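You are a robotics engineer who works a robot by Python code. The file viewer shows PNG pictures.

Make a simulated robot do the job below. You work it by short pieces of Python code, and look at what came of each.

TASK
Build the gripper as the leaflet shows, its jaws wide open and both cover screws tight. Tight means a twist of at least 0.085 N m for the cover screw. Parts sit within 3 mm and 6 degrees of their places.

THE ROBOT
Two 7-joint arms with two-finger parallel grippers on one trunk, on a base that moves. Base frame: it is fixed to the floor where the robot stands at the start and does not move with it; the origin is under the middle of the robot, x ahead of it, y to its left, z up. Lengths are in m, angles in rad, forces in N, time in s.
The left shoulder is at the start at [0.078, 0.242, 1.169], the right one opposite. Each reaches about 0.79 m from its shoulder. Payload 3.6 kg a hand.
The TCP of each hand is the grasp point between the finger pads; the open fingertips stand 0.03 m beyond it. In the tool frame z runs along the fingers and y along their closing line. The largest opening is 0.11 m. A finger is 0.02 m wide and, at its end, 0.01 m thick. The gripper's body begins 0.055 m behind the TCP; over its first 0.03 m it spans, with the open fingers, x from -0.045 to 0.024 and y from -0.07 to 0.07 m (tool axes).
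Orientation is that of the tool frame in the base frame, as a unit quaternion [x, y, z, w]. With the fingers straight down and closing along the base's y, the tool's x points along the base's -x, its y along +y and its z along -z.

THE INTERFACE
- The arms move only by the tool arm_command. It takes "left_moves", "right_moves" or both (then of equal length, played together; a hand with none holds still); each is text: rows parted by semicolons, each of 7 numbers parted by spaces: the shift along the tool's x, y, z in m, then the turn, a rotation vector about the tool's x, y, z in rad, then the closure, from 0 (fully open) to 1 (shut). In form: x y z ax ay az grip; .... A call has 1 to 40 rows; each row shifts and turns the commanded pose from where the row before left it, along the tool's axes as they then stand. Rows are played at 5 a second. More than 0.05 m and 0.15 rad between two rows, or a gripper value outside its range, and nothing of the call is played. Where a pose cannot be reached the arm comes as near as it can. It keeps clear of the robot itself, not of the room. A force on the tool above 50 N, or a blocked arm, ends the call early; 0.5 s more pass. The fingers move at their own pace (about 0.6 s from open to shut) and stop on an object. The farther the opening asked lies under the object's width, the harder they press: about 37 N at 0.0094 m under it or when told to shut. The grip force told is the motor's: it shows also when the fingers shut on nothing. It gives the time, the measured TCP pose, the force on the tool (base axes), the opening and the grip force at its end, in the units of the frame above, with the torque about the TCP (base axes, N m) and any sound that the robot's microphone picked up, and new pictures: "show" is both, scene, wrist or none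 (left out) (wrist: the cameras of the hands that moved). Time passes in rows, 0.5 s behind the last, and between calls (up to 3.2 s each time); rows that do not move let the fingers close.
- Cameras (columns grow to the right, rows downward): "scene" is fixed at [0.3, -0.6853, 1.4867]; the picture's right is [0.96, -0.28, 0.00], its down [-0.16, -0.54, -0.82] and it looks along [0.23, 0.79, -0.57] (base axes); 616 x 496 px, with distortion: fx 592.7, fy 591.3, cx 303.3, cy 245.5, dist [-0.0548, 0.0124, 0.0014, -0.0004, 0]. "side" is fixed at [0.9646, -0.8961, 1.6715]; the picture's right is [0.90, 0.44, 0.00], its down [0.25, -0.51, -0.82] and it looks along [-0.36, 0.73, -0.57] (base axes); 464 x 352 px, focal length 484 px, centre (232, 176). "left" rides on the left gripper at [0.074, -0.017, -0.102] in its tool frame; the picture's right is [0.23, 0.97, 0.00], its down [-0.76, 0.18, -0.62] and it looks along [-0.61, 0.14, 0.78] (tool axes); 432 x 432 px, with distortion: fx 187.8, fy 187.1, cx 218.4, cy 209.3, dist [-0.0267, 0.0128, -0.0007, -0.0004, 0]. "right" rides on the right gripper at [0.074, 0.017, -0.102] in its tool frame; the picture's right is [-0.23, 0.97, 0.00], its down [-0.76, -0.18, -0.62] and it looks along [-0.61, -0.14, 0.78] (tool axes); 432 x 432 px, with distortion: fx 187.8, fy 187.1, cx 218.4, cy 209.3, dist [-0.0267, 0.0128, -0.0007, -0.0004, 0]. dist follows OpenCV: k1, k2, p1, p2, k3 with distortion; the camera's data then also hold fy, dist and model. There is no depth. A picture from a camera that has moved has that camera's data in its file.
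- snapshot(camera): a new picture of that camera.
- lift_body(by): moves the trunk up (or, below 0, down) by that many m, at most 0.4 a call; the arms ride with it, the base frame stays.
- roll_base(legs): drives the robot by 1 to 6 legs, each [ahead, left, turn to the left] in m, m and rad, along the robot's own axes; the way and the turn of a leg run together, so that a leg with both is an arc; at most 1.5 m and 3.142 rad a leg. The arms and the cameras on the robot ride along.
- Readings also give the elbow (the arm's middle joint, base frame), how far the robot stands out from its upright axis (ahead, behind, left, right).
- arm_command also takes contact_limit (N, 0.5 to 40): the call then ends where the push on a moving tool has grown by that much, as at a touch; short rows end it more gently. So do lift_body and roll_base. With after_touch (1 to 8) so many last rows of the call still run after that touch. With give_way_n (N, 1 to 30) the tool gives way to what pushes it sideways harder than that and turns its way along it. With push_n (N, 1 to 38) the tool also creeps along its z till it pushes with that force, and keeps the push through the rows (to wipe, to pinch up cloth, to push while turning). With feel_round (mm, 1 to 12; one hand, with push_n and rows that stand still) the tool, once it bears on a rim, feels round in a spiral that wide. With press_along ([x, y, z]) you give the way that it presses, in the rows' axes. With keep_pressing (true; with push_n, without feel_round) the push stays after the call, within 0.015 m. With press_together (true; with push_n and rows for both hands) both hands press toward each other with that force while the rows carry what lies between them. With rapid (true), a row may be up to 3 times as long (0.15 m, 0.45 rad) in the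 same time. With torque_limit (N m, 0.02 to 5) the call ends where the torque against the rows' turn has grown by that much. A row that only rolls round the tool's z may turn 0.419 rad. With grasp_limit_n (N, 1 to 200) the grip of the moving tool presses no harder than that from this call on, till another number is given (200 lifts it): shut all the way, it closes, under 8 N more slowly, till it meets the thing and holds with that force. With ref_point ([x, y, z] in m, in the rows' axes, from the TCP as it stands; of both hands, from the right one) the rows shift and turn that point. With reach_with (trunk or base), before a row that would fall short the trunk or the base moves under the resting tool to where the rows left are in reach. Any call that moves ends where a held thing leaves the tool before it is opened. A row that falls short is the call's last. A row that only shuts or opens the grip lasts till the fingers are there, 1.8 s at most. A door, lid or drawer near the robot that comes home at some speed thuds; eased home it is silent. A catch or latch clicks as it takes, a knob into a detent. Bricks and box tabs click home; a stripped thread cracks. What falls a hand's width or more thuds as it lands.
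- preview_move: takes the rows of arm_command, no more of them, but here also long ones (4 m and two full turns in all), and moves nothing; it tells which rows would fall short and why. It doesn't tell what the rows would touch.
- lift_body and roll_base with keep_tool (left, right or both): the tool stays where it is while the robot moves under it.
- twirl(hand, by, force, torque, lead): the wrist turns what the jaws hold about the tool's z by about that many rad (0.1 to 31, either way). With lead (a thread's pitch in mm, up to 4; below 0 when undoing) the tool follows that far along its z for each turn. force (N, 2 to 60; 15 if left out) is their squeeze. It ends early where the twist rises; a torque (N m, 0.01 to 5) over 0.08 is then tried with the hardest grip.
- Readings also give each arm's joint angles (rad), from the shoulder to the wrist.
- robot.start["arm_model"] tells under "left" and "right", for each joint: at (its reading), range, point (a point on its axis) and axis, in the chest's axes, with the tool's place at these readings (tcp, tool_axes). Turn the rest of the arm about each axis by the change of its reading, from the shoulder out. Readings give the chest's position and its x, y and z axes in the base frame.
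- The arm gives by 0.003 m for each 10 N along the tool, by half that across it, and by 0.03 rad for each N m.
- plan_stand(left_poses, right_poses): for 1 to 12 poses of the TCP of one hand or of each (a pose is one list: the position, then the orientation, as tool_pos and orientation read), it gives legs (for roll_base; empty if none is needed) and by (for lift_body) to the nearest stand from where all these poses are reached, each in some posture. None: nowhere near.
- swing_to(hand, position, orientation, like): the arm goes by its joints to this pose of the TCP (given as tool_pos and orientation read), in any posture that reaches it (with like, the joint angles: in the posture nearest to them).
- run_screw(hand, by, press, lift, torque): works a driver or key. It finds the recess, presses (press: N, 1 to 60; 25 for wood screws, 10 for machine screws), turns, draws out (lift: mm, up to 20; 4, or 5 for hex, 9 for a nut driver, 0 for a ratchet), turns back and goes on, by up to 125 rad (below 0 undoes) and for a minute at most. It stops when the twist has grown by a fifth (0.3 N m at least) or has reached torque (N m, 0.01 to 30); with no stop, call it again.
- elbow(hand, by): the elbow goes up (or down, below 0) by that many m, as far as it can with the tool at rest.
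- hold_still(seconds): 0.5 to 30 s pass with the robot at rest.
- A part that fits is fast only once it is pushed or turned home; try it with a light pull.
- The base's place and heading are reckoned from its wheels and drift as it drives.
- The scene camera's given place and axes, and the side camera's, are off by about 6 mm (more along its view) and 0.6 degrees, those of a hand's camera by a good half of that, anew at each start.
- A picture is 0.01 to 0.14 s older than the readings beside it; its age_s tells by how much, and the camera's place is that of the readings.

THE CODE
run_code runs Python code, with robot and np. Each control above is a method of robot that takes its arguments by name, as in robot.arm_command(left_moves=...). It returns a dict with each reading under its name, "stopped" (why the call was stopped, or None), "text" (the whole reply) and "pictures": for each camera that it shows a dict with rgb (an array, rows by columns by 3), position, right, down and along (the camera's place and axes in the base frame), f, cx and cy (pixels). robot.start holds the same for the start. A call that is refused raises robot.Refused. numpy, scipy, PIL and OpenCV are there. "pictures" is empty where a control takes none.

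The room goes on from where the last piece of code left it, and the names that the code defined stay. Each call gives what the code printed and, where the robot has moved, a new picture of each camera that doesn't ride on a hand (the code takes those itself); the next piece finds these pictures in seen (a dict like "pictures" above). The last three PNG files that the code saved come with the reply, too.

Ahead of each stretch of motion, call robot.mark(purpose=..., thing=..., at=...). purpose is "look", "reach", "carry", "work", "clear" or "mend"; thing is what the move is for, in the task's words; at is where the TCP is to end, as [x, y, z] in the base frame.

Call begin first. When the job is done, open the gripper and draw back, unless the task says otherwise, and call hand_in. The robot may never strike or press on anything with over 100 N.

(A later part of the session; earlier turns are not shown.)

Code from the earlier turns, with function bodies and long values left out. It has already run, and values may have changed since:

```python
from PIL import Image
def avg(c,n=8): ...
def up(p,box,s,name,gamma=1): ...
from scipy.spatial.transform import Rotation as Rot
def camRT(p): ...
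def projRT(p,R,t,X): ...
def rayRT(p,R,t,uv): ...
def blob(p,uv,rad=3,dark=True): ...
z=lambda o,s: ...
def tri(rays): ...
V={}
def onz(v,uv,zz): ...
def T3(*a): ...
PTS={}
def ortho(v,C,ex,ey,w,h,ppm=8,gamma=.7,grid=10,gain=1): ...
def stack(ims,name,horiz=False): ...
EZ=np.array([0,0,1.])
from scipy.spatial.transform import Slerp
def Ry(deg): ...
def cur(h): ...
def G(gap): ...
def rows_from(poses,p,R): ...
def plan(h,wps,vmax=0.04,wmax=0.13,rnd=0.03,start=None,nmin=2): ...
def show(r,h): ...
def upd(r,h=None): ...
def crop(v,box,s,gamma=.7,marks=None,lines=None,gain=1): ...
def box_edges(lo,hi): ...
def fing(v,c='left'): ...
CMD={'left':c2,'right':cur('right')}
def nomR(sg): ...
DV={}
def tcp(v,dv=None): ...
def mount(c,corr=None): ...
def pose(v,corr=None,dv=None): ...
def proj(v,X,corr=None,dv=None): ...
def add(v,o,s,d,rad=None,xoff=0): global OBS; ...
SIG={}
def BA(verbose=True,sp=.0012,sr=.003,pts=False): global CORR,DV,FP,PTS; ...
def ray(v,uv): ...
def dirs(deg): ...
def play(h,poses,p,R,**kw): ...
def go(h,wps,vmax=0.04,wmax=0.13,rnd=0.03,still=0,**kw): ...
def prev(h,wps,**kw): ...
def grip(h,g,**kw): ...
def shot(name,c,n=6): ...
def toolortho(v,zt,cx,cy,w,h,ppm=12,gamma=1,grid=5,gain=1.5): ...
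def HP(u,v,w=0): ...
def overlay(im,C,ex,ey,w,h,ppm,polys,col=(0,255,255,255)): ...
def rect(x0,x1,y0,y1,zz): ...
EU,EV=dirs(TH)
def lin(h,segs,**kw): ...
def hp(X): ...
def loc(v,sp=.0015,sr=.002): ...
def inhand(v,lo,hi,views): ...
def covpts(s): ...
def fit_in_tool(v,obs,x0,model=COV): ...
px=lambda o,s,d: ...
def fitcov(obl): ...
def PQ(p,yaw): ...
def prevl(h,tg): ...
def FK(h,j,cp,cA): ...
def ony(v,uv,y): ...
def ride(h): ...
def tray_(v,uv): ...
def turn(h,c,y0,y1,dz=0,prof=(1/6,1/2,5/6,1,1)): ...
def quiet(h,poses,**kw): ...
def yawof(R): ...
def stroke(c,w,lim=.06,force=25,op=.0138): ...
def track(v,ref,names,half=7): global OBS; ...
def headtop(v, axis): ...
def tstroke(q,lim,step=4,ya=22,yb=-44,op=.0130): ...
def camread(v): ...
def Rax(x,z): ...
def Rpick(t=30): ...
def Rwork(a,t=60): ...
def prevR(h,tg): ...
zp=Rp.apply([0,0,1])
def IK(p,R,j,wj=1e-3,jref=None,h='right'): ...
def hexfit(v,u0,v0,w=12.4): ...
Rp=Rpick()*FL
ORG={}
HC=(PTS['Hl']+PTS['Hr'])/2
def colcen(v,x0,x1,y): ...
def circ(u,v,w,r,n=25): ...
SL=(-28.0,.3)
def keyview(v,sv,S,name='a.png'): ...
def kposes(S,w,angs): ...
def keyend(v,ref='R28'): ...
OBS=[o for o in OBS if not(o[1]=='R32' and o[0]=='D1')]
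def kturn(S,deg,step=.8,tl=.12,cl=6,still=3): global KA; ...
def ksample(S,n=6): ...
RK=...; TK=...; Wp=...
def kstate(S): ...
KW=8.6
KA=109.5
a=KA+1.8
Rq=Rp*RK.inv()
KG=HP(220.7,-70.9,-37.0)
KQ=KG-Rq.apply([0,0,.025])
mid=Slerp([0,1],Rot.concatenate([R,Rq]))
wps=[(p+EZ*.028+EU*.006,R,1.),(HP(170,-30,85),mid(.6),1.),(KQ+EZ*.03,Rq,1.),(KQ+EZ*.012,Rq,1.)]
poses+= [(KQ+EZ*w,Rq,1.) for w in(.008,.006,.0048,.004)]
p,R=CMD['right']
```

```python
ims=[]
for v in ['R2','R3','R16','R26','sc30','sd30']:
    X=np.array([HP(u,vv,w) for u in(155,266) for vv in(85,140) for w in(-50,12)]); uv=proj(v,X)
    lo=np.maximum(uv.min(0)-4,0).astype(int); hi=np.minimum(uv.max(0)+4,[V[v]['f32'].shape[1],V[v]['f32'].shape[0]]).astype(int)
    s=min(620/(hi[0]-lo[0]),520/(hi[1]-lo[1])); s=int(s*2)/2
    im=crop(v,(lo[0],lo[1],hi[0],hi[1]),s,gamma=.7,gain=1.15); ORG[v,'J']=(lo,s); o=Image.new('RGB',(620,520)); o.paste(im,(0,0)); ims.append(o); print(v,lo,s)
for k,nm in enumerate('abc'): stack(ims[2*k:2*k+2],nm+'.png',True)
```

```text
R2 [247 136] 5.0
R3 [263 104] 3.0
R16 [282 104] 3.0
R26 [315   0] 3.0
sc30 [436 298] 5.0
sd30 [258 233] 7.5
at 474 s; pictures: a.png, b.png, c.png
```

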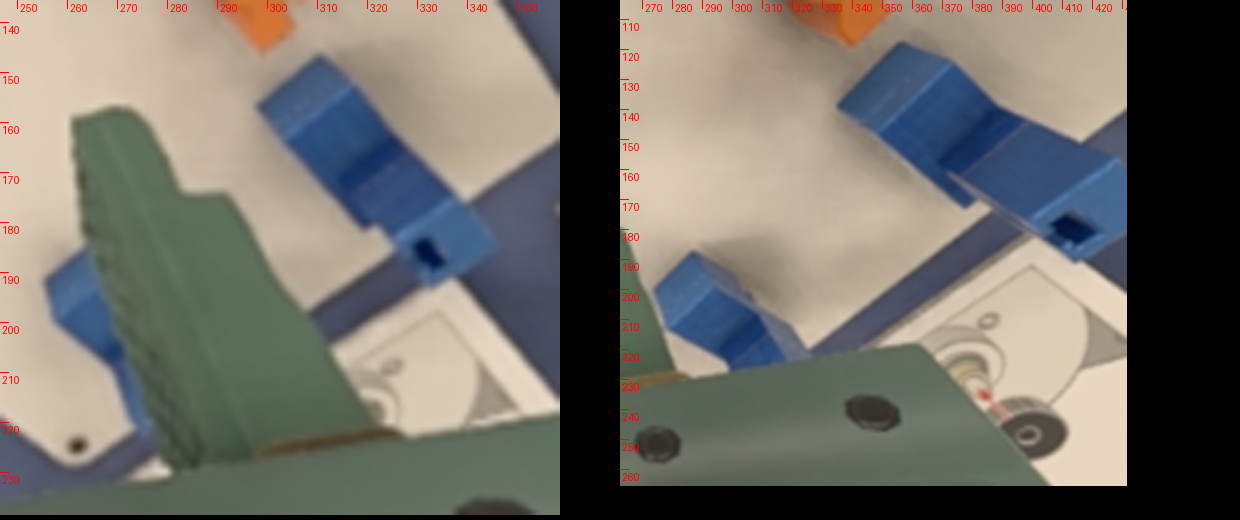

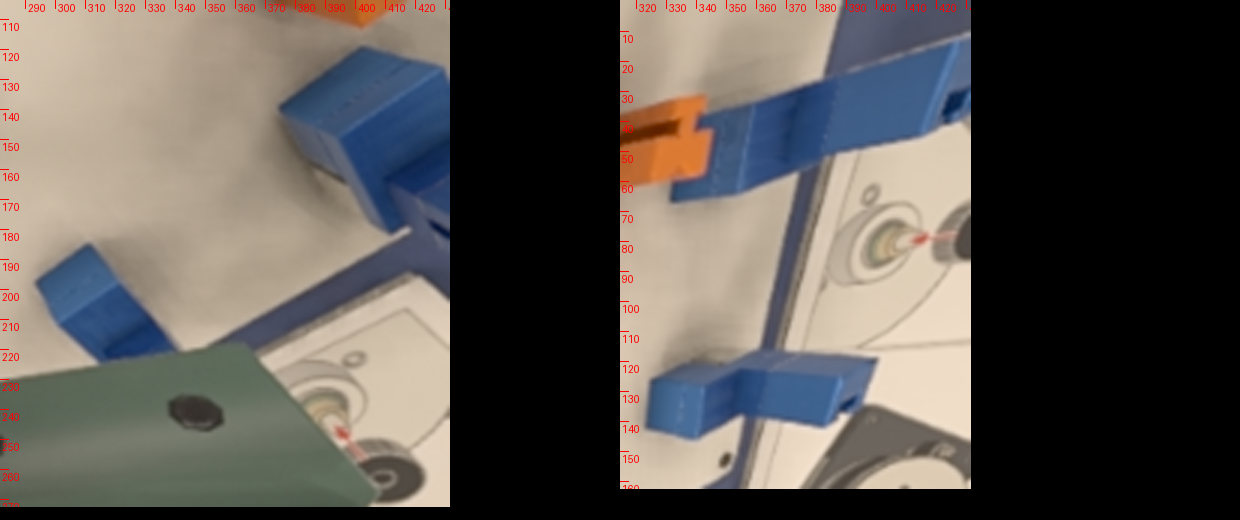

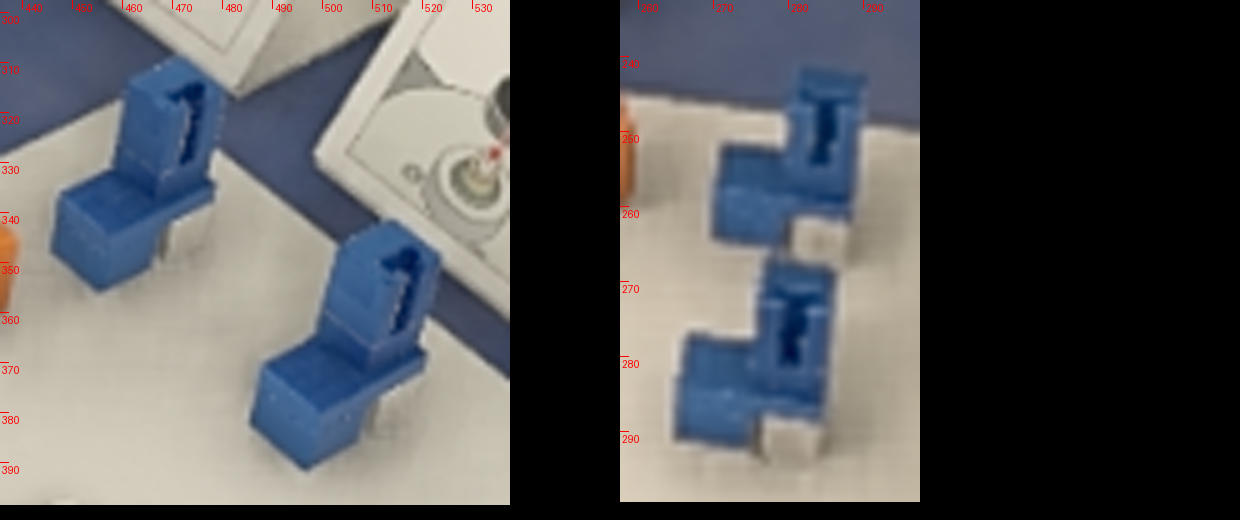

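```python
add('R2',*ORG['R2','J'],{'U1nl':(455,200),'U1nr':(396,241),'U1fr':(432,287),'U1fl':(499,245),'B1nl':(353,86),'B1nr':(288,135)})
add('R3',*ORG['R3','J'],{'U1nl':(1113,158),'U1nr':(1033,216),'U1fr':(1075,261),'B1nl':(952,61),'B1nr':(879,131)},xoff=620)
add('R26',(250,10),6,{'U1nl':(1063,25),'U1nr':(1005,205),'B1nl':(660,146),'B1nr':(635,325)})
add('R16',*ORG['R16','J'],{'B1nl':(445,67),'B1nr':(344,138)})
add('sc30',*ORG['sc30','J'],{'U1nl':(128,80),'U1fl':(183,56),'U1fr':(225,88),'B1nl':(59,194),'B1nr':(104,231)})
for n in ['U1nl','U1nr','U1fr','U1fl','B1nl','B1nr']:
    X,e=T3(*[(v,uv) for m,v,uv in OBS if m==n]); print(n,hp(X).round(1),e)
print(hp(PTS['J1a']),hp(PTS['J1b']))
```

```text
U1nl [160.3 109.8   7.8] [1.1, 0.5, 0.3, 0.3]
U1nr [176.3 109.4   8.4] [0.5, 0.7, 0.4]
U1fr [177.1 131.2   7.1] [0.2, 0.1, 0.1]
U1fl [159.7 132.2   6.3] [0.0, 0.0]
B1nl [160.1  89.  -25.9] [0.7, 0.4, 0.2, 0.5, 0.3]
B1nr [180.3  87.6 -23.9] [1.1, 0.3, 0.4, 1.2, 0.5]
[181.2743  89.8168 -49.3198] [159.7144  89.9348 -49.2816]
at 474 s; pictures: none, as the robot has not moved
```

```python
p,R=CMD['right']; CMD['right']=(p+EZ*.001,R); p=CMD['right'][0]; zq=R.apply([0,0,1])
RJ=Ry(-75); JG=HP(168.3,120.6,11.5)
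r=lin('right',[(p-zq*.003,R,1),(p-zq*.009,R,1)])
robot.mark(purpose='reach',thing='jaw',at=JG.tolist())
sl=Slerp([0,1],Rot.concatenate([R,RJ]))
wps=[(HP(215,-85,25),sl(.15),G(.016)),(HP(180,70,62),sl(.9),G(.034)),(JG+EZ*.046,RJ,G(.034))]
poses,p,R=plan('right',wps,.033,.12,.035,start=CMD['right'])
poses+=[(JG+EZ*w,RJ,G(.034)) for w in(.041,.038,.0365,.036)]
print([hp(q+S.apply([0,0,.03])).round().tolist() for q,S,_ in poses])
pv=robot.preview_move(right_moves=rows_from(poses,p,R))['text']; print(pv)
if 'every row' in pv:
    r=play('right',poses,p,R); shot('R52','right',16); shot('sc43','scene',8); shot('sd43','side',8)
    crop('R52',(0,0,432,300),2.8,gamma=.8,gain=1.1,marks=[proj('R52',PTS[n])[0] for n in PTS]).save('a.png')
```

```text
right t 474.6 pos [0.5259, -0.2468, 0.9099] yaw -73.07 zax [ 0.4654  0.2002 -0.8621] F [-0.1, -0.3, 0.0] T [0.03, 0.02, 0.0] gap 0.0079 gf 0.0 stopped: None
    ["right joints allow a turn about the tool's z of: [4.189, -2.793]"]
   read-cmd [-1.9 -1.8  1.4]
[[219.0, -73.0, -25.0], [214.0, -69.0, -6.0], [207.0, -46.0, 4.0], [201.0, -19.0, 10.0], [194.0, 9.0, 17.0], [188.0, 36.0, 23.0], [182.0, 63.0, 29.0], [175.0, 91.0, 30.0], [170.0, 113.0, 28.0], [168.0, 121.0, 27.0], [168.0, 121.0, 22.0], [168.0, 121.0, 19.0], [168.0, 121.0, 18.0], [168.0, 121.0, 17.0]]
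every row is in reach
right t 477.4 pos [0.7158, -0.1403, 0.9648] yaw -74.89 zax [ 0.0028  0.0004 -1.    ] F [0.3, 0.5, 0.2] T [-0.01, 0.03, -0.04] gap 0.0333 gf 0.1 stopped: None
    ["right joints allow a turn about the tool's z of: [4.538, -1.396]"]
   read-cmd [ 0.8 -2.2  2.6]
at 477 s; pictures: scene, side, a.png
```

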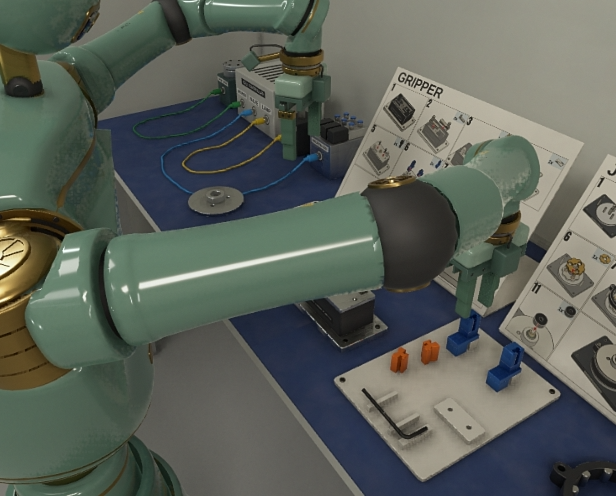

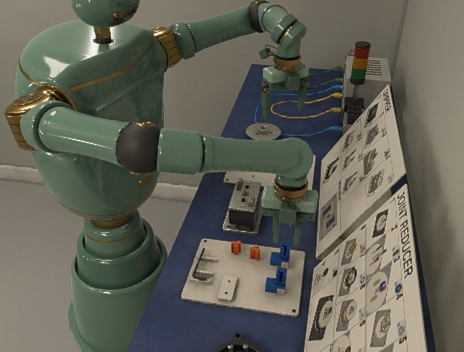

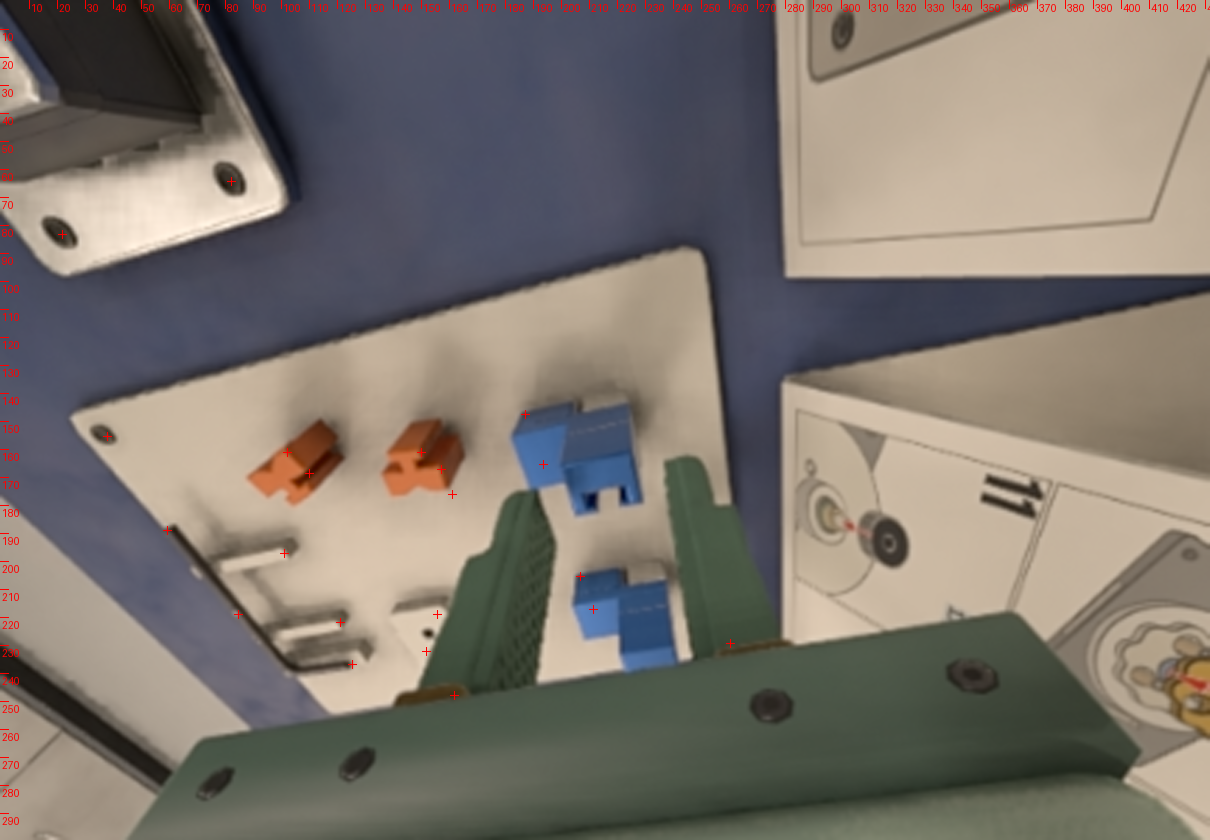

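```python
add('R52',(0,0),2.8,{'Bnr':(59,232),'Bfr':(229,179)},rad=7); add('R52',(0,0),2.8,{'T2a':(103,434)},rad=5)
crop('R52',(175,135,255,245),10,gamma=.75,gain=1.2).save('a.png')
crop('R52',(80,140,175,190),12,gamma=.75,gain=1.2).save('b.png')
```

```text
at 477 s; pictures: a.png, b.png
```

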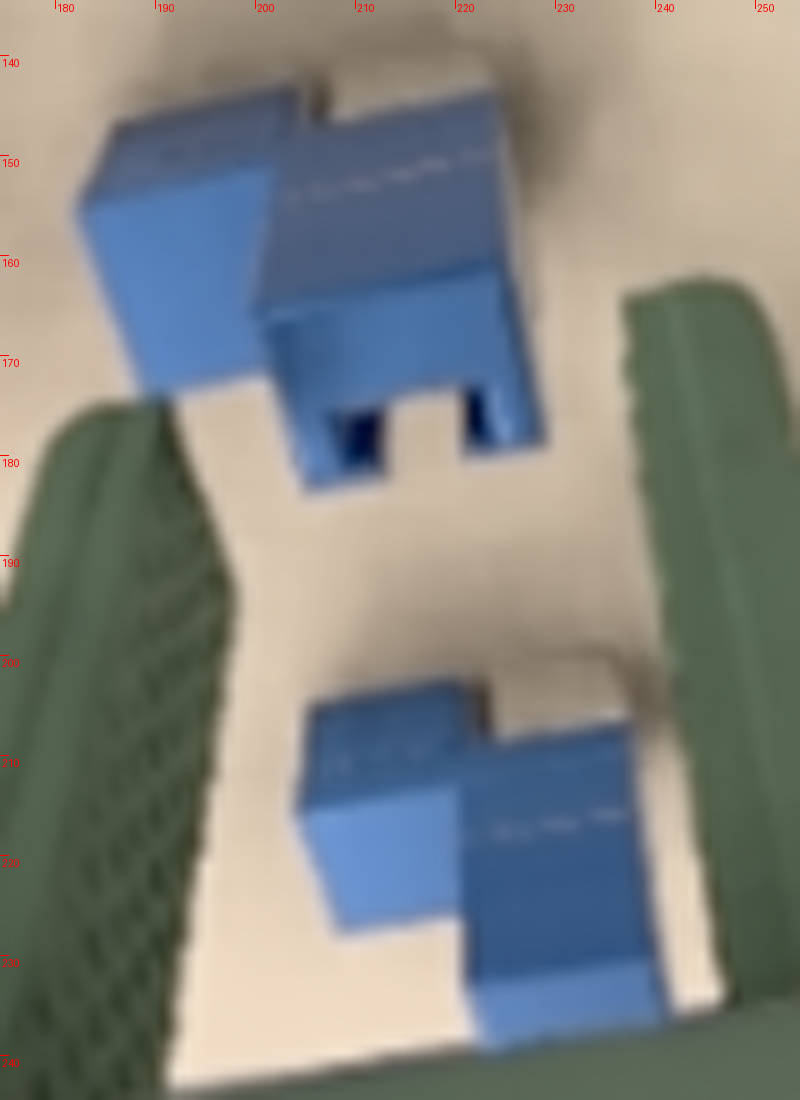

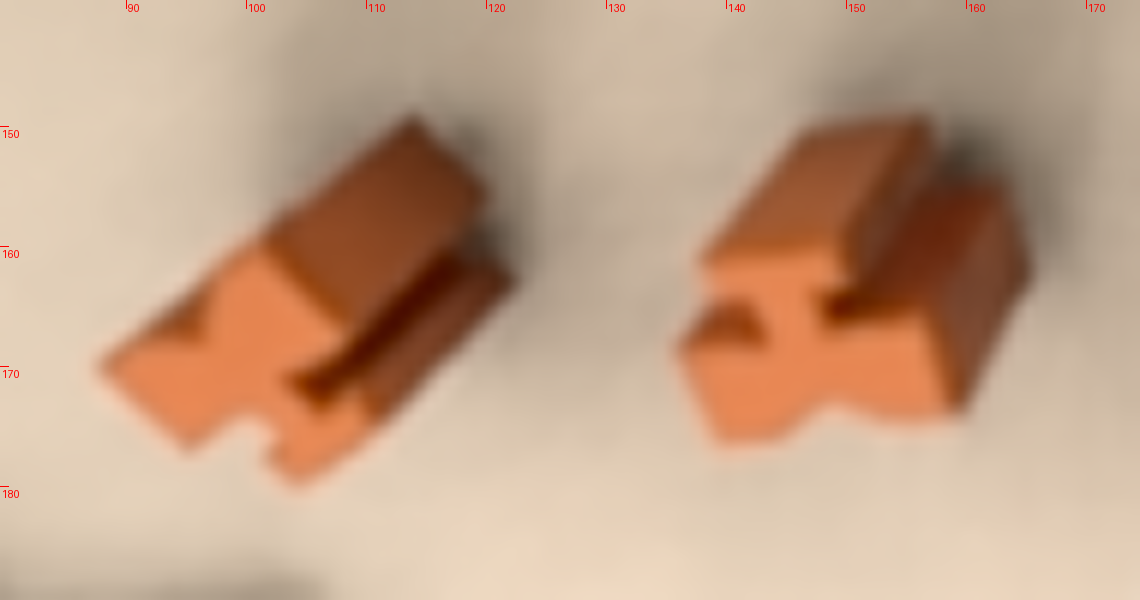

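```python
add('R52',(175,135),10,{'J1b':(114,122),'B1nl':(76,208),'B1nr':(143,400),'U1nl':(252,314),'U1fl':(503,265),'U1fr':(548,446),'U1nr':(305,495),'J2b':(309,705),'B2nl':(296,810),'B2nr':(338,937),'U2nl':(465,984),'U2fl':(654,956)})
add('R52',(80,140),12,{'P1a':(262,234),'P1b':(350,322),'P2a':(965,413),'P2b':(925,308),'P2c':(842,243)})
add('R26',(250,10),6,{'B2nl':(563,712),'B2nr':(545,821),'U2nl':(836,694),'U2fl':(908,656),'U2nr':(803,795)})
add('sc30',*ORG['sc30','J'],{'U2nl':(339,243),'U2fl':(394,218),'B2nl':(258,370),'B2nr':(318,410)})
OBS=[o for o in OBS if not(o[0]=='B2nr' and o[1]=='sc30') and not(o[0]=='B1nr' and o[1]=='sc30') and not (o[1] in('R29','R30','R31','R32','R27','R50'))]
SIG['R52']=2
BA(False); HCn=(PTS['Hl']+PTS['Hr'])/2; print('HC shift',(HCn-HC)*1000); HC=HCn
for n in ['J1a','J1b','B1nl','B1nr','U1nl','U1nr','U1fr','U1fl','J2a','J2b','B2nl','B2nr','U2nl','U2fl','P1a','P1b','P2a','P2b','P2c','T2a','Bnr','Bfr']: print(n,hp(PTS[n]).round(1),[(v,(proj(v,PTS[n])[0]-uv).round(1).tolist()) for m,v,uv in OBS if m==n and np.abs(proj(v,PTS[n])[0]-uv).max()>.6])
print((DV['R52']*1000).round(1),hp(tcp('R52')[0])); camread('R52')
```

```text
HC shift [-0.0347 -0.0022 -0.0146]
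J1a [181.2  90.1 -49.6] []
J1b [159.7  90.1 -49.5] []
B1nl [159.8  89.4 -26.4] [('R2', [0.2, -0.7]), ('R16', [-0.6, -0.0])]
B1nr [180.6  89.4 -25.3] [('R2', [-0.6, 1.1]), ('R3', [0.3, 0.7])]
U1nl [159.9 110.3   7.2] [('R2', [0.4, -1.2])]
U1nr [176.4 110.1   8.1] [('R3', [0.1, 1.0])]
U1fr [177.1 131.5   7.3] []
U1fl [160.  131.3   7.4] []
J2a [261.6  90.1 -49.5] []
J2b [240.4  89.4 -49.4] []
B2nl [239.7  89.1 -26.7] [('R26', [-0.8, -0.1]), ('sc30', [0.5, -1.0])]
B2nr [261.   88.9 -25.6] []
U2nl [239.7 110.3   7.7] []
U2fl [240.2 131.    7.7] []
P1a [143.3  13.4 -20.8] []
P1b [152.2  16.3 -20.8] []
P2a [171.6  62.4 -20.8] [('R26', [-0.9, -0.2])]
P2b [161.9  63.  -20.7] [('R26', [-0.7, -0.3])]
P2c [154.3  59.1 -20.8] []
T2a [129.4 -75.2 -49.2] []
Bnr [ 71.7 -29.7 -44.8] []
Bfr [ 72.   30.  -44.9] [('side0', [0.3, 0.7])]
[ 1.7 -0.3  1.3  3.9 -0.9  4.6] [169.0653 122.2054  48.7947]
R52 read [ 0.8 -2.2  2.6] [ 0.4 -2.8  2. ] cam [ 1.5 -1.4  1.6] [ 1.3 -3.9  3.5]
at 477 s; pictures: none, as the robot has not moved
```

```python
p,R=CMD['right']; CMD['right']=(p+np.array([.0014,-.0008,.0013]),Rot.from_rotvec([.0015,-.002,.003])*R)
JG=HP(168.3,120.8,12)
r=lin('right',[(JG+EZ*.028,RJ,1),(JG+EZ*.008,RJ,3),(JG+EZ*.002,RJ,2),(JG,RJ,2)],contact_limit=6)
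shot('R53','right',12)
r=grip('right',1.0)
shot('R54','right',16)
def jawmodel():
    """edges in mm about the socket's middle at the jaw's foot; x toward the slot's side, y toward the upright"""
    return box_edges((-10.6,-10.6,0),(10.6,10.6,23.3))+box_edges((-10.6,9.9,23.3),(6.0,31.1,57))+box_edges((-10.6,9.9,15),(10.6,31.1,23.3))
def jawlines(v,u,vv,w,yaw=0,R=None):
    c,s=np.cos(np.radians(yaw)),np.sin(np.radians(yaw))
    return [proj(v,np.array([HP(u+c*x-s*y,vv+s*x+c*y,w+z) for x,y,z in e])) for e in jawmodel()]
for v in('R53','R54'):
    track(v,'R52',['Bnr','Bfr','T2a','P1a','P2a','J2b']); loc(v,.001,.002)
stack([crop(v,(170,135,260,235),7,gamma=.75,gain=1.2,lines=jawlines(v,170.4,100.4,-49.4)) for v in('R53','R54')],'a.png',True)
```

```text
right t 479.6 pos [0.715, -0.1392, 0.9292] yaw -75.46 zax [ 0.0044 -0.0009 -1.    ] F [-0.5, -0.1, -0.3] T [0.02, 0.03, -0.01] gap 0.0333 gf 0.0 stopped: None
    ["right joints allow a turn about the tool's z of: [4.538, -1.396]"]
   read-cmd [-0.1 -1.2  2.5]
right t 480.3 pos [0.7148, -0.1387, 0.9287] yaw -75.46 zax [ 0.0044 -0.0009 -1.    ] F [0.7, -0.1, -0.4] T [-0.03, 0.07, 0.02] gap 0.0213 gf 37.0 stopped: None
    ["right joints allow a turn about the tool's z of: [4.538, -1.396]"]
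   read-cmd [-0.3 -0.7  2. ]
R53 dv [-0.26  0.76 -0.22  0.47 -0.09 -0.17] res [[1.1, 90.9], [-0.2, -0.4], [-0.4, -1.3], [-0.1, 0.2], [0.6, 0.1], [-0.1, -0.1]] tcp(h) [167.5  120.75  11.78]
R54 dv [-0.62  0.94 -0.6  -0.54 -0.73 -1.53] res [[1.2, 91.0], [-0.3, -0.7], [-0.4, -1.0], [0.0, 0.1], [0.8, -0.1], [-3.7, 0.5]] tcp(h) [167.23 120.44  11.4 ]
at 480 s; pictures: scene, side, a.png
```

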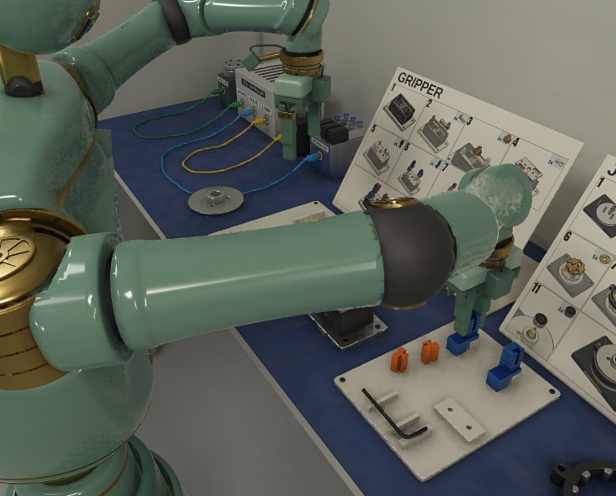

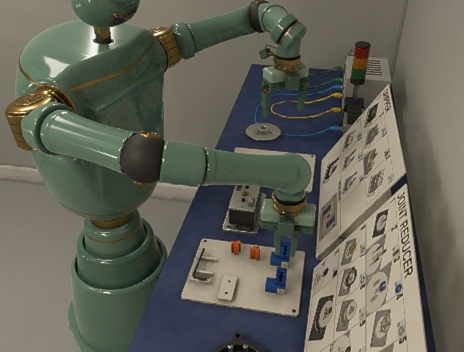

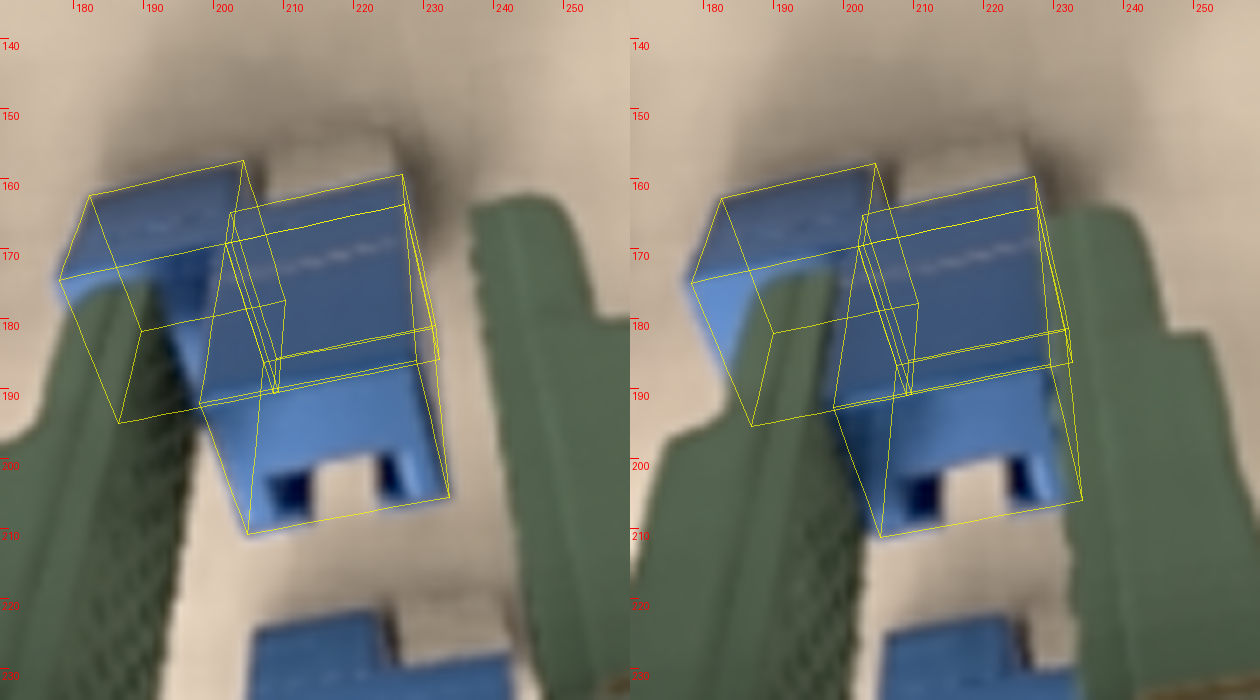

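```python
OBS=[o for o in OBS if o[1] not in('R53','R54')]
JT=np.array([-.0030,-.0205,.0610])
ims=[]
for v in('R25','R22','R21','R24b'):
    C=HP(-40,-20.5,21); im=ortho(v,C,EU,EV,30,30,10,gamma=.9,grid=5,gain=1.5)
    im2=crop(v,tuple((np.r_[proj(v,C)[0]-20,proj(v,C)[0]+20]).clip(0).astype(int)),7,gamma=.9,gain=1.5,lines=[proj(v,np.array([HP(*q) for q in e])) for e in box_edges((-46,-26.5,6.4),(-34,-14.5,21))])
    o=Image.new('RGB',(300,600)); o.paste(im,(0,0)); o.paste(im2,(0,300)); ims.append(o)
stack(ims,'a.png',True)
```

```text
at 480 s; pictures: a.png
```

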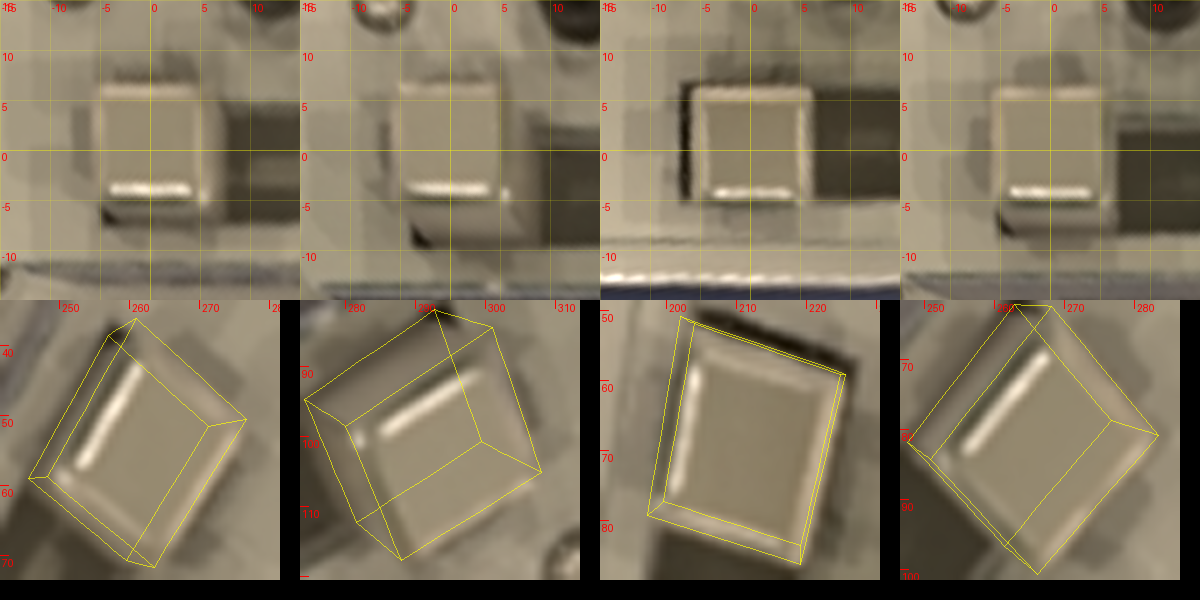

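```python
PL=(-39.9,-19.7)
def Jp(P_,w,R): return HP(*P_,w)-R.apply(JT)
robot.mark(purpose='carry',thing='jaw',at=Jp(PL,7,RJ).tolist())
p,R=CMD['right']; CMD['right']=(p+(-.8*EU-.2*EV)/1000,R); p=CMD['right'][0]
wps=[(p+EZ*.04,RJ,1.),(Jp((110,65),42,RJ),RJ,1.),(Jp((-25,-12),42,RJ),RJ,1.),(Jp(PL,32,RJ),RJ,1.)]
poses,p,R=plan('right',wps,.03,.12,.03,start=CMD['right'])
poses=[(p+EZ*.003,R,1.)]+poses+[(Jp(PL,w,RJ),RJ,1.) for w in(28.5,26.5,25.2,24.4,24,24)]
print([hp(q+S.apply(JT)).round().tolist() for q,S,_ in poses])
pv=robot.preview_move(right_moves=rows_from(poses,p,R))['text']; print(pv)
if 'every row' in pv:
    r=play('right',poses,p,R); shot('R55','right',16); shot('sc44','scene',8); shot('sd44','side',8)
    crop('R55',(60,40,360,270),3.8,gamma=.8,gain=1.1,marks=[proj('R55',PTS[n])[0] for n in('Bnl','Bfl','Bfr','Bnr','D1','D5','Hub','T1a','T2a')]).save('a.png')
```

```text
[[171.0, 100.0, -46.0], [171.0, 100.0, -42.0], [170.0, 100.0, -22.0], [160.0, 94.0, -0.0], [141.0, 83.0, 16.0], [122.0, 72.0, 31.0], [100.0, 60.0, 40.0], [77.0, 46.0, 42.0], [53.0, 33.0, 42.0], [29.0, 19.0, 42.0], [6.0, 6.0, 42.0], [-18.0, -8.0, 42.0], [-35.0, -17.0, 35.0], [-40.0, -20.0, 32.0], [-40.0, -20.0, 28.0], [-40.0, -20.0, 26.0], [-40.0, -20.0, 25.0], [-40.0, -20.0, 24.0], [-40.0, -20.0, 24.0], [-40.0, -20.0, 24.0]]
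every row is in reach
right t 484.3 pos [0.5453, 0.0348, 0.9988] yaw -75.46 zax [ 0.0044 -0.0009 -1.    ] F [-0.1, -0.6, -1.4] T [-0.01, -0.01, -0.02] gap 0.0213 gf 36.6 stopped: None
    ["right joints allow a turn about the tool's z of: [4.189, -2.094]"]
   read-cmd [ 0.7 -0.1 -0.9]
at 484 s; pictures: scene, side, a.png
```

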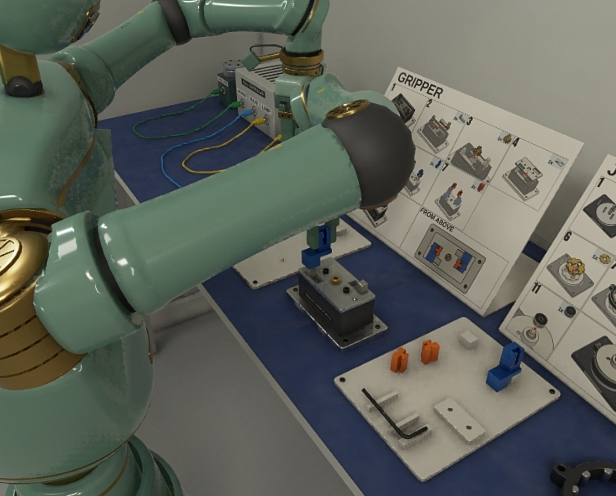

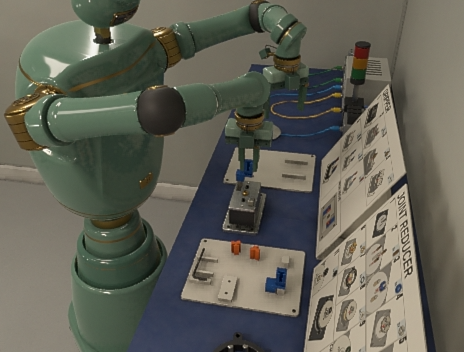

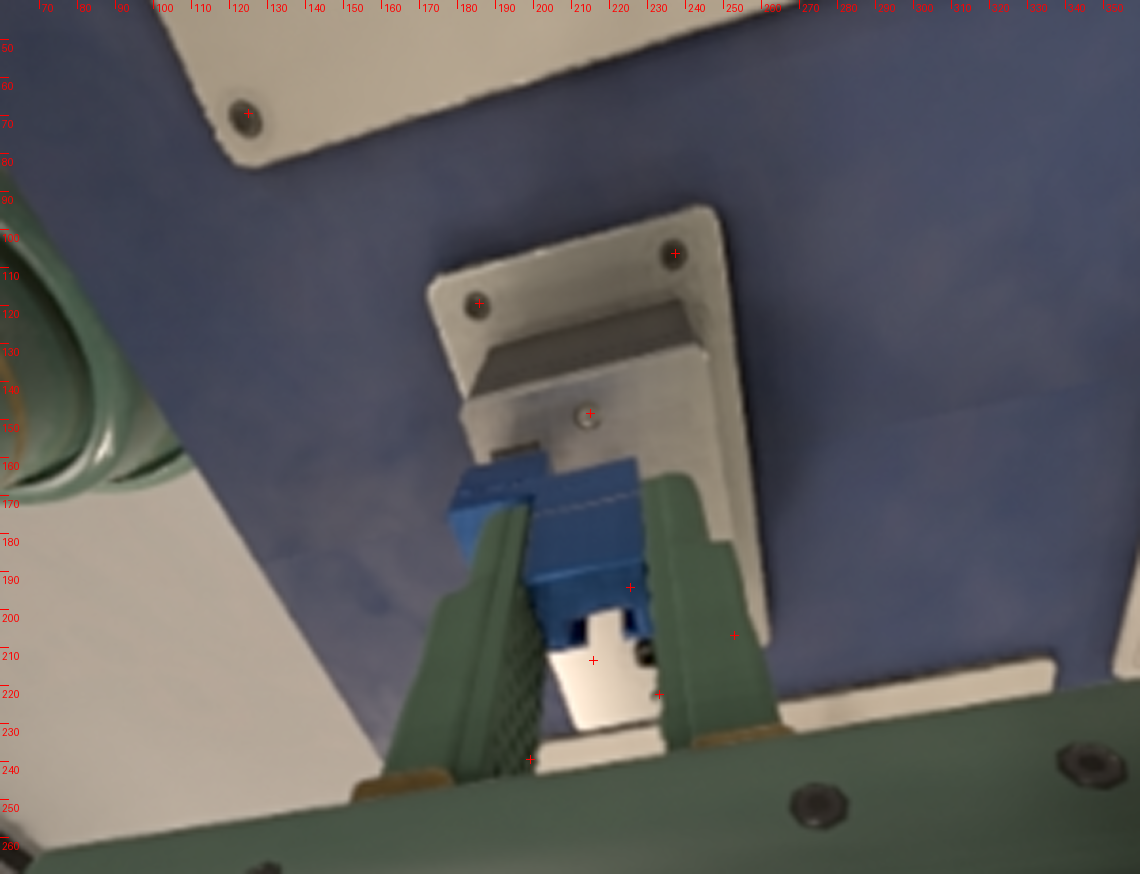

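```python
add('R55',(60,40),3.8,{'T1a':(245,118),'Bnl':(476,304),'Bfl':(672,254)},rad=5)
add('R55',(60,40),3.8,{'D1':(588,416),'D5':(657,695)})
loc('R55',.0015,.003); camread('R55')
p,R=tcp('R55'); f=hp(p+R.apply(JT)); print('foot',f.round(2),yawof(R))
post=[np.array([HP(*q) for q in e]) for e in box_edges((PL[0]-6,PL[1]-6,6.4),(PL[0]+6,PL[1]+6,21))]
a=crop('R55',(170,135,250,225),7,gamma=.75,gain=1.2,lines=jawlines('R55',*f)+[proj('R55',e) for e in post])
b=crop('sc44',(290,220,350,290),9,gamma=.75,gain=1.2,lines=jawlines('sc44',*f))
stack([a,b],'a.png',True)
stack([crop('sc44',(290,220,350,290),9,gamma=.75,gain=1.2),crop('sd44',(225,150,270,205),11,gamma=.75,gain=1.2,lines=jawlines('sd44',*f))],'b.png',True)
```

```text
far R55 Bnl [0.375  0.7725]
R55 dv [ 0.71  0.74  0.07 -0.6  -1.32 -1.17] res [[0.1, -0.4], [0.3, 0.6], [-0.2, 0.0], [-0.2, -0.1], [0.2, 0.1]] tcp(h) [-43.43   1.67  85.07]
R55 read [ 0.7 -0.1 -0.9] [-0.8 -4.4 -8. ] cam [ 0.4 -1.4  0.1] [-0.6 -3.8 -7.6]
foot [-40.4  -18.76  24.05] -75.06695940408977
at 484 s; pictures: a.png, b.png
```

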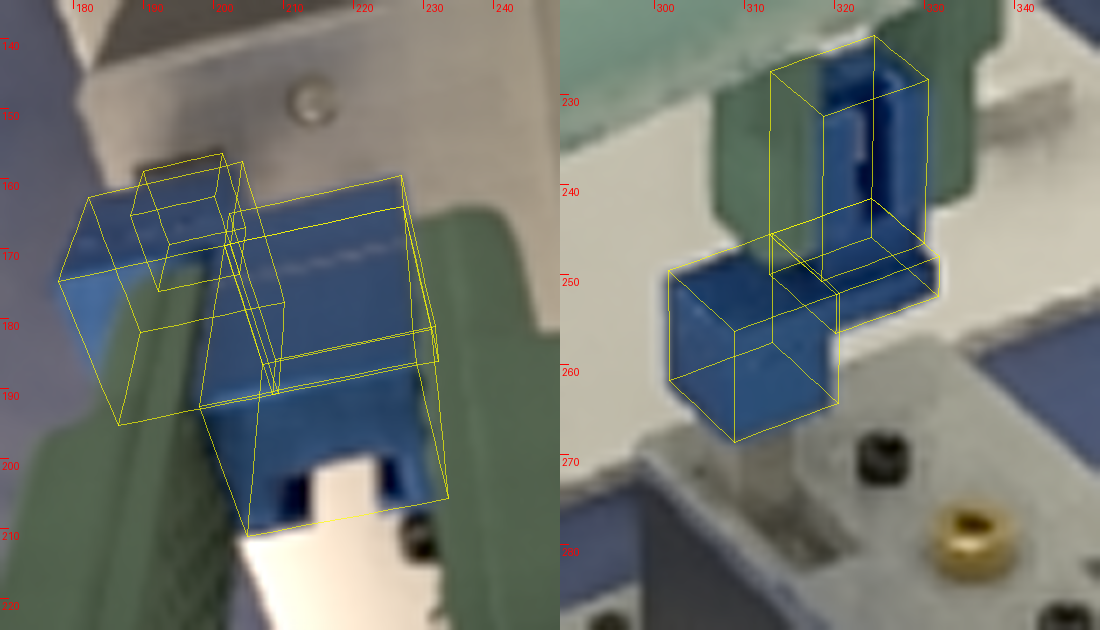

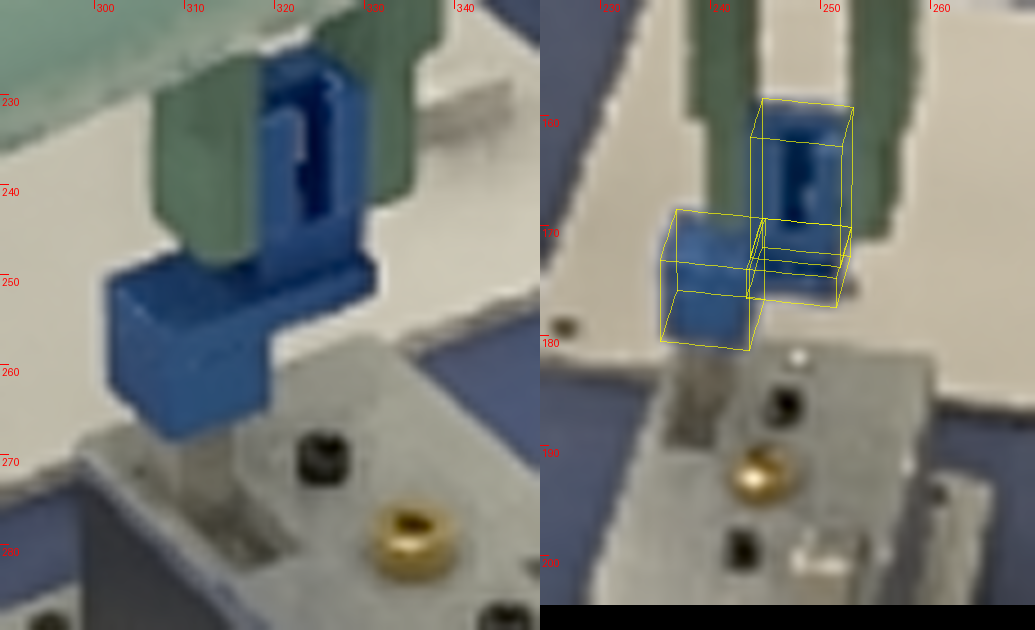

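```python
p,R=CMD['right']; R=Rot.from_rotvec([-.0006,-.002,-.003])*R; CMD['right']=(HP(-40.55,-19.0,24)-R.apply(JT),R)
r=lin('right',[(Jp(PL,21.5,RJ),RJ,3),(Jp(PL,17,RJ),RJ,4),(Jp(PL,9,RJ),RJ,4),(Jp(PL,5.5,RJ),RJ,4)],contact_limit=7)
print(hp(cur('right')[0]+cur('right')[1].apply(JT)))
shot('R56','right',12); shot('sc45','scene',8)
track('R56','R55',['T1a','Bnl','Bfl','D1']); loc('R56',.003,.002)
p,R=tcp('R56'); f=hp(p+R.apply(JT)); print('foot',f.round(2),yawof(R))
a=crop('R56',(170,135,250,225),7,gamma=.75,gain=1.2,lines=jawlines('R56',*f))
b=crop('sc45',(290,220,350,290),9,gamma=.75,gain=1.2)
stack([a,b],'a.png',True)
```

```text
right t 487.6 pos [0.5444, 0.0342, 0.983] yaw -75.46 zax [ 0.0016 -0.0012 -1.    ] F [-0.3, -1.8, 2.5] T [-0.05, 0.08, 0.0] gap 0.0213 gf 37.0 stopped: None
    ["right joints allow a turn about the tool's z of: [4.189, -2.094]", 'heard: snap']
   read-cmd [-0.2 -0.7  1.8]
[-39.3148 -19.9951   7.2711]
R56 dv [ 0.17  1.01  2.27 -0.38  0.97 -0.69] res [[-0.2, -0.2], [0.4, 0.9], [-0.3, 0.4], [0.2, -0.5]] tcp(h) [-43.83   1.23  68.77]
foot [-40.84 -19.34   7.79] -75.03953654111574
at 488 s; pictures: scene, side, a.png
```

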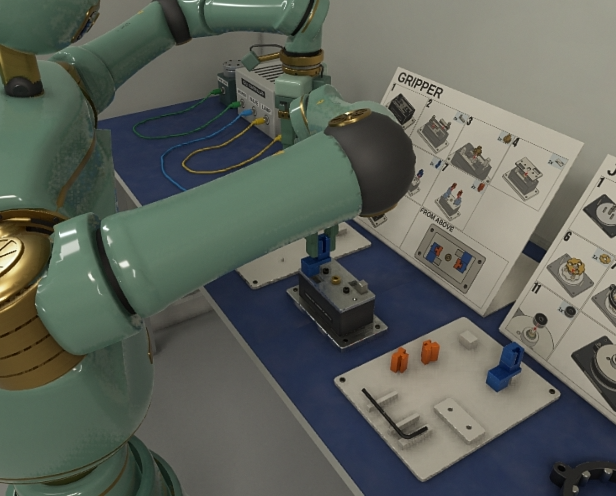

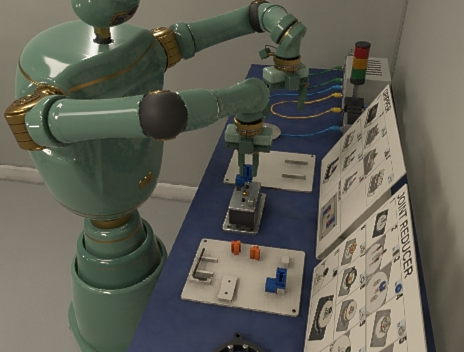

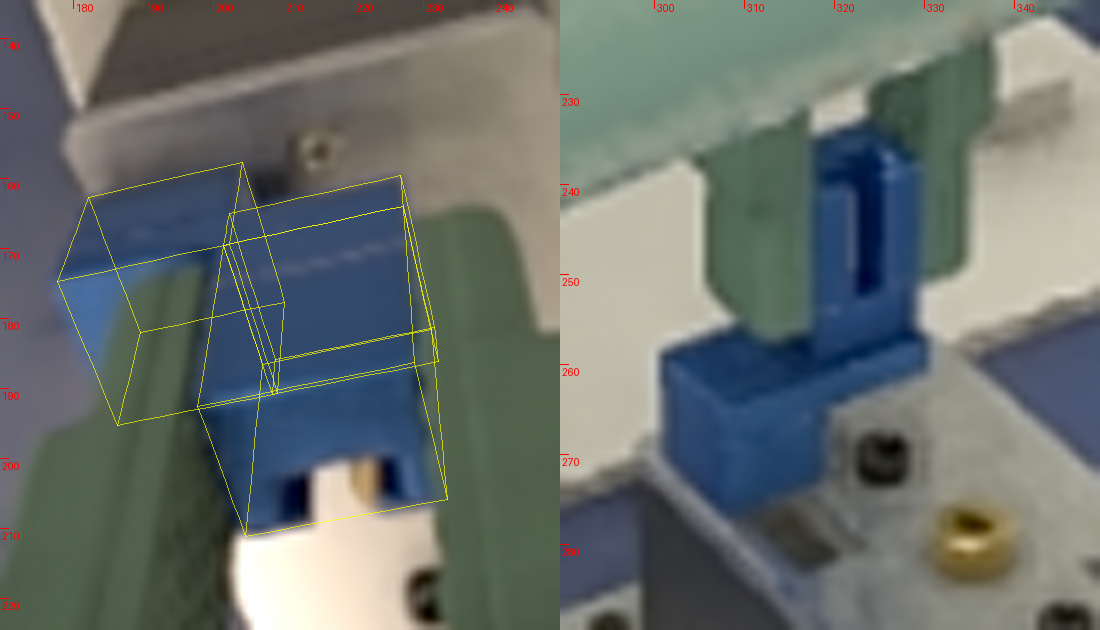

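```python
p,R=CMD['right']; robot.mark(purpose='clear',thing='jaw',at=(p+EZ*.04).tolist())
r=grip('right',G(.034))
JG2=HP(248.2,120.7,12)
wps=[(p+EZ*.05,RJ,G(.034)),(HP(20,30,112),RJ,G(.034)),(JG2+EZ*.065-EU*.02-EV*.008,RJ,G(.034)),(JG2+EZ*.046,RJ,G(.034))]
poses,p,R=plan('right',wps,.033,.12,.025,start=CMD['right'])
poses+=[(JG2+EZ*w,RJ,G(.034)) for w in(.041,.038,.0365,.036)]
print([hp(q+S.apply([0,0,.03])).round().tolist() for q,S,_ in poses])
pv=robot.preview_move(right_moves=rows_from(poses,p,R))['text']; print(pv)
if 'every row' in pv:
    robot.mark(purpose='reach',thing='jaw',at=JG2.tolist())
    r=play('right',poses,p,R); shot('R57','right',16); shot('sc46','scene',8); shot('sd46','side',8)
    crop('R57',(0,0,432,300),2.8,gamma=.8,gain=1.1,marks=[proj('R57',PTS[n])[0] for n in PTS],lines=jawlines('R57',250.4,100.3,-49.4)).save('a.png')
```

```text
right t 488.1 pos [0.5454, 0.034, 0.9816] yaw -75.21 zax [ 0.0012  0.0016 -1.    ] F [0.4, -0.4, -0.1] T [-0.02, -0.02, -0.01] gap 0.0335 gf 0.1 stopped: None
    ["right joints allow a turn about the tool's z of: [4.189, -2.094]"]
   read-cmd [ 0.8 -0.9  0.4]
[[-43.0, 1.0, 44.0], [-43.0, 1.0, 67.0], [-30.0, 7.0, 84.0], [-3.0, 19.0, 84.0], [25.0, 32.0, 81.0], [54.0, 43.0, 76.0], [82.0, 55.0, 72.0], [111.0, 66.0, 67.0], [140.0, 78.0, 62.0], [169.0, 89.0, 57.0], [197.0, 100.0, 52.0], [225.0, 112.0, 46.0], [243.0, 119.0, 33.0], [248.0, 121.0, 28.0], [248.0, 121.0, 23.0], [248.0, 121.0, 20.0], [248.0, 121.0, 18.0], [248.0, 121.0, 18.0]]
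every row is in reach
right t 492.1 pos [0.734, -0.2189, 0.9644] yaw -75.46 zax [ 0.  0. -1.] F [-0.6, -0.5, -0.3] T [0.0, 0.0, -0.05] gap 0.0335 gf 0.0 stopped: None
    ["right joints allow a turn about the tool's z of: [4.712, -1.222]"]
   read-cmd [-1.7 -3.7  1.7]
at 492 s; pictures: scene, side, a.png
```

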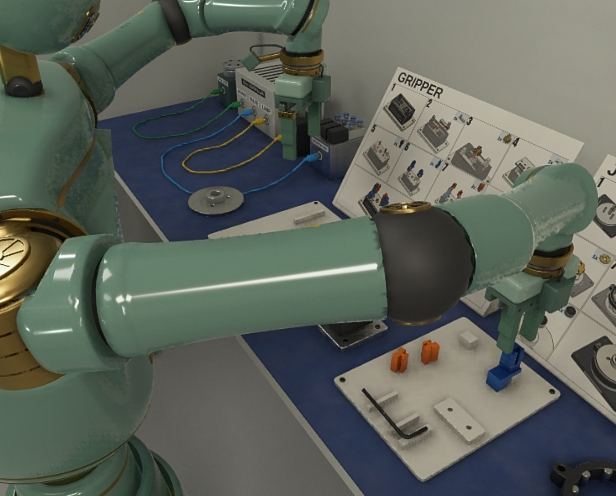

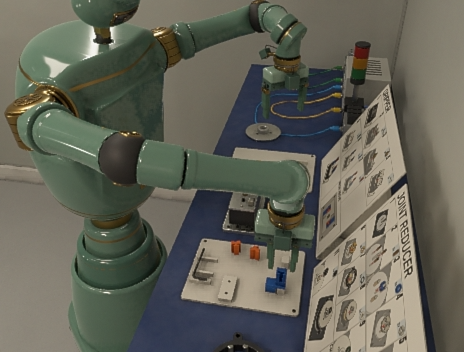

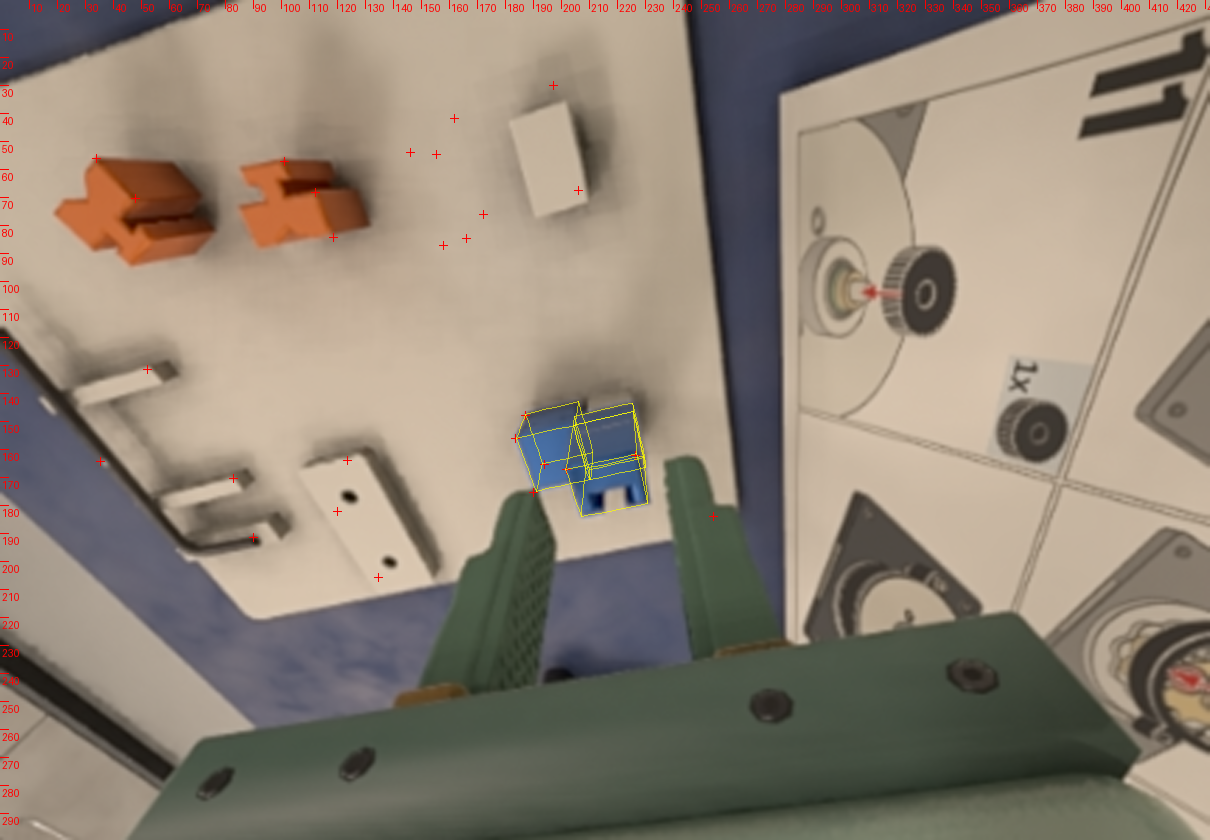

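```python
crop('R57',(175,135,245,195),12,gamma=.75,gain=1.2).save('a.png')
crop('R57',(12,45,137,102),10,gamma=.75,gain=1.2).save('b.png')
```

```text
at 492 s; pictures: a.png, b.png
```

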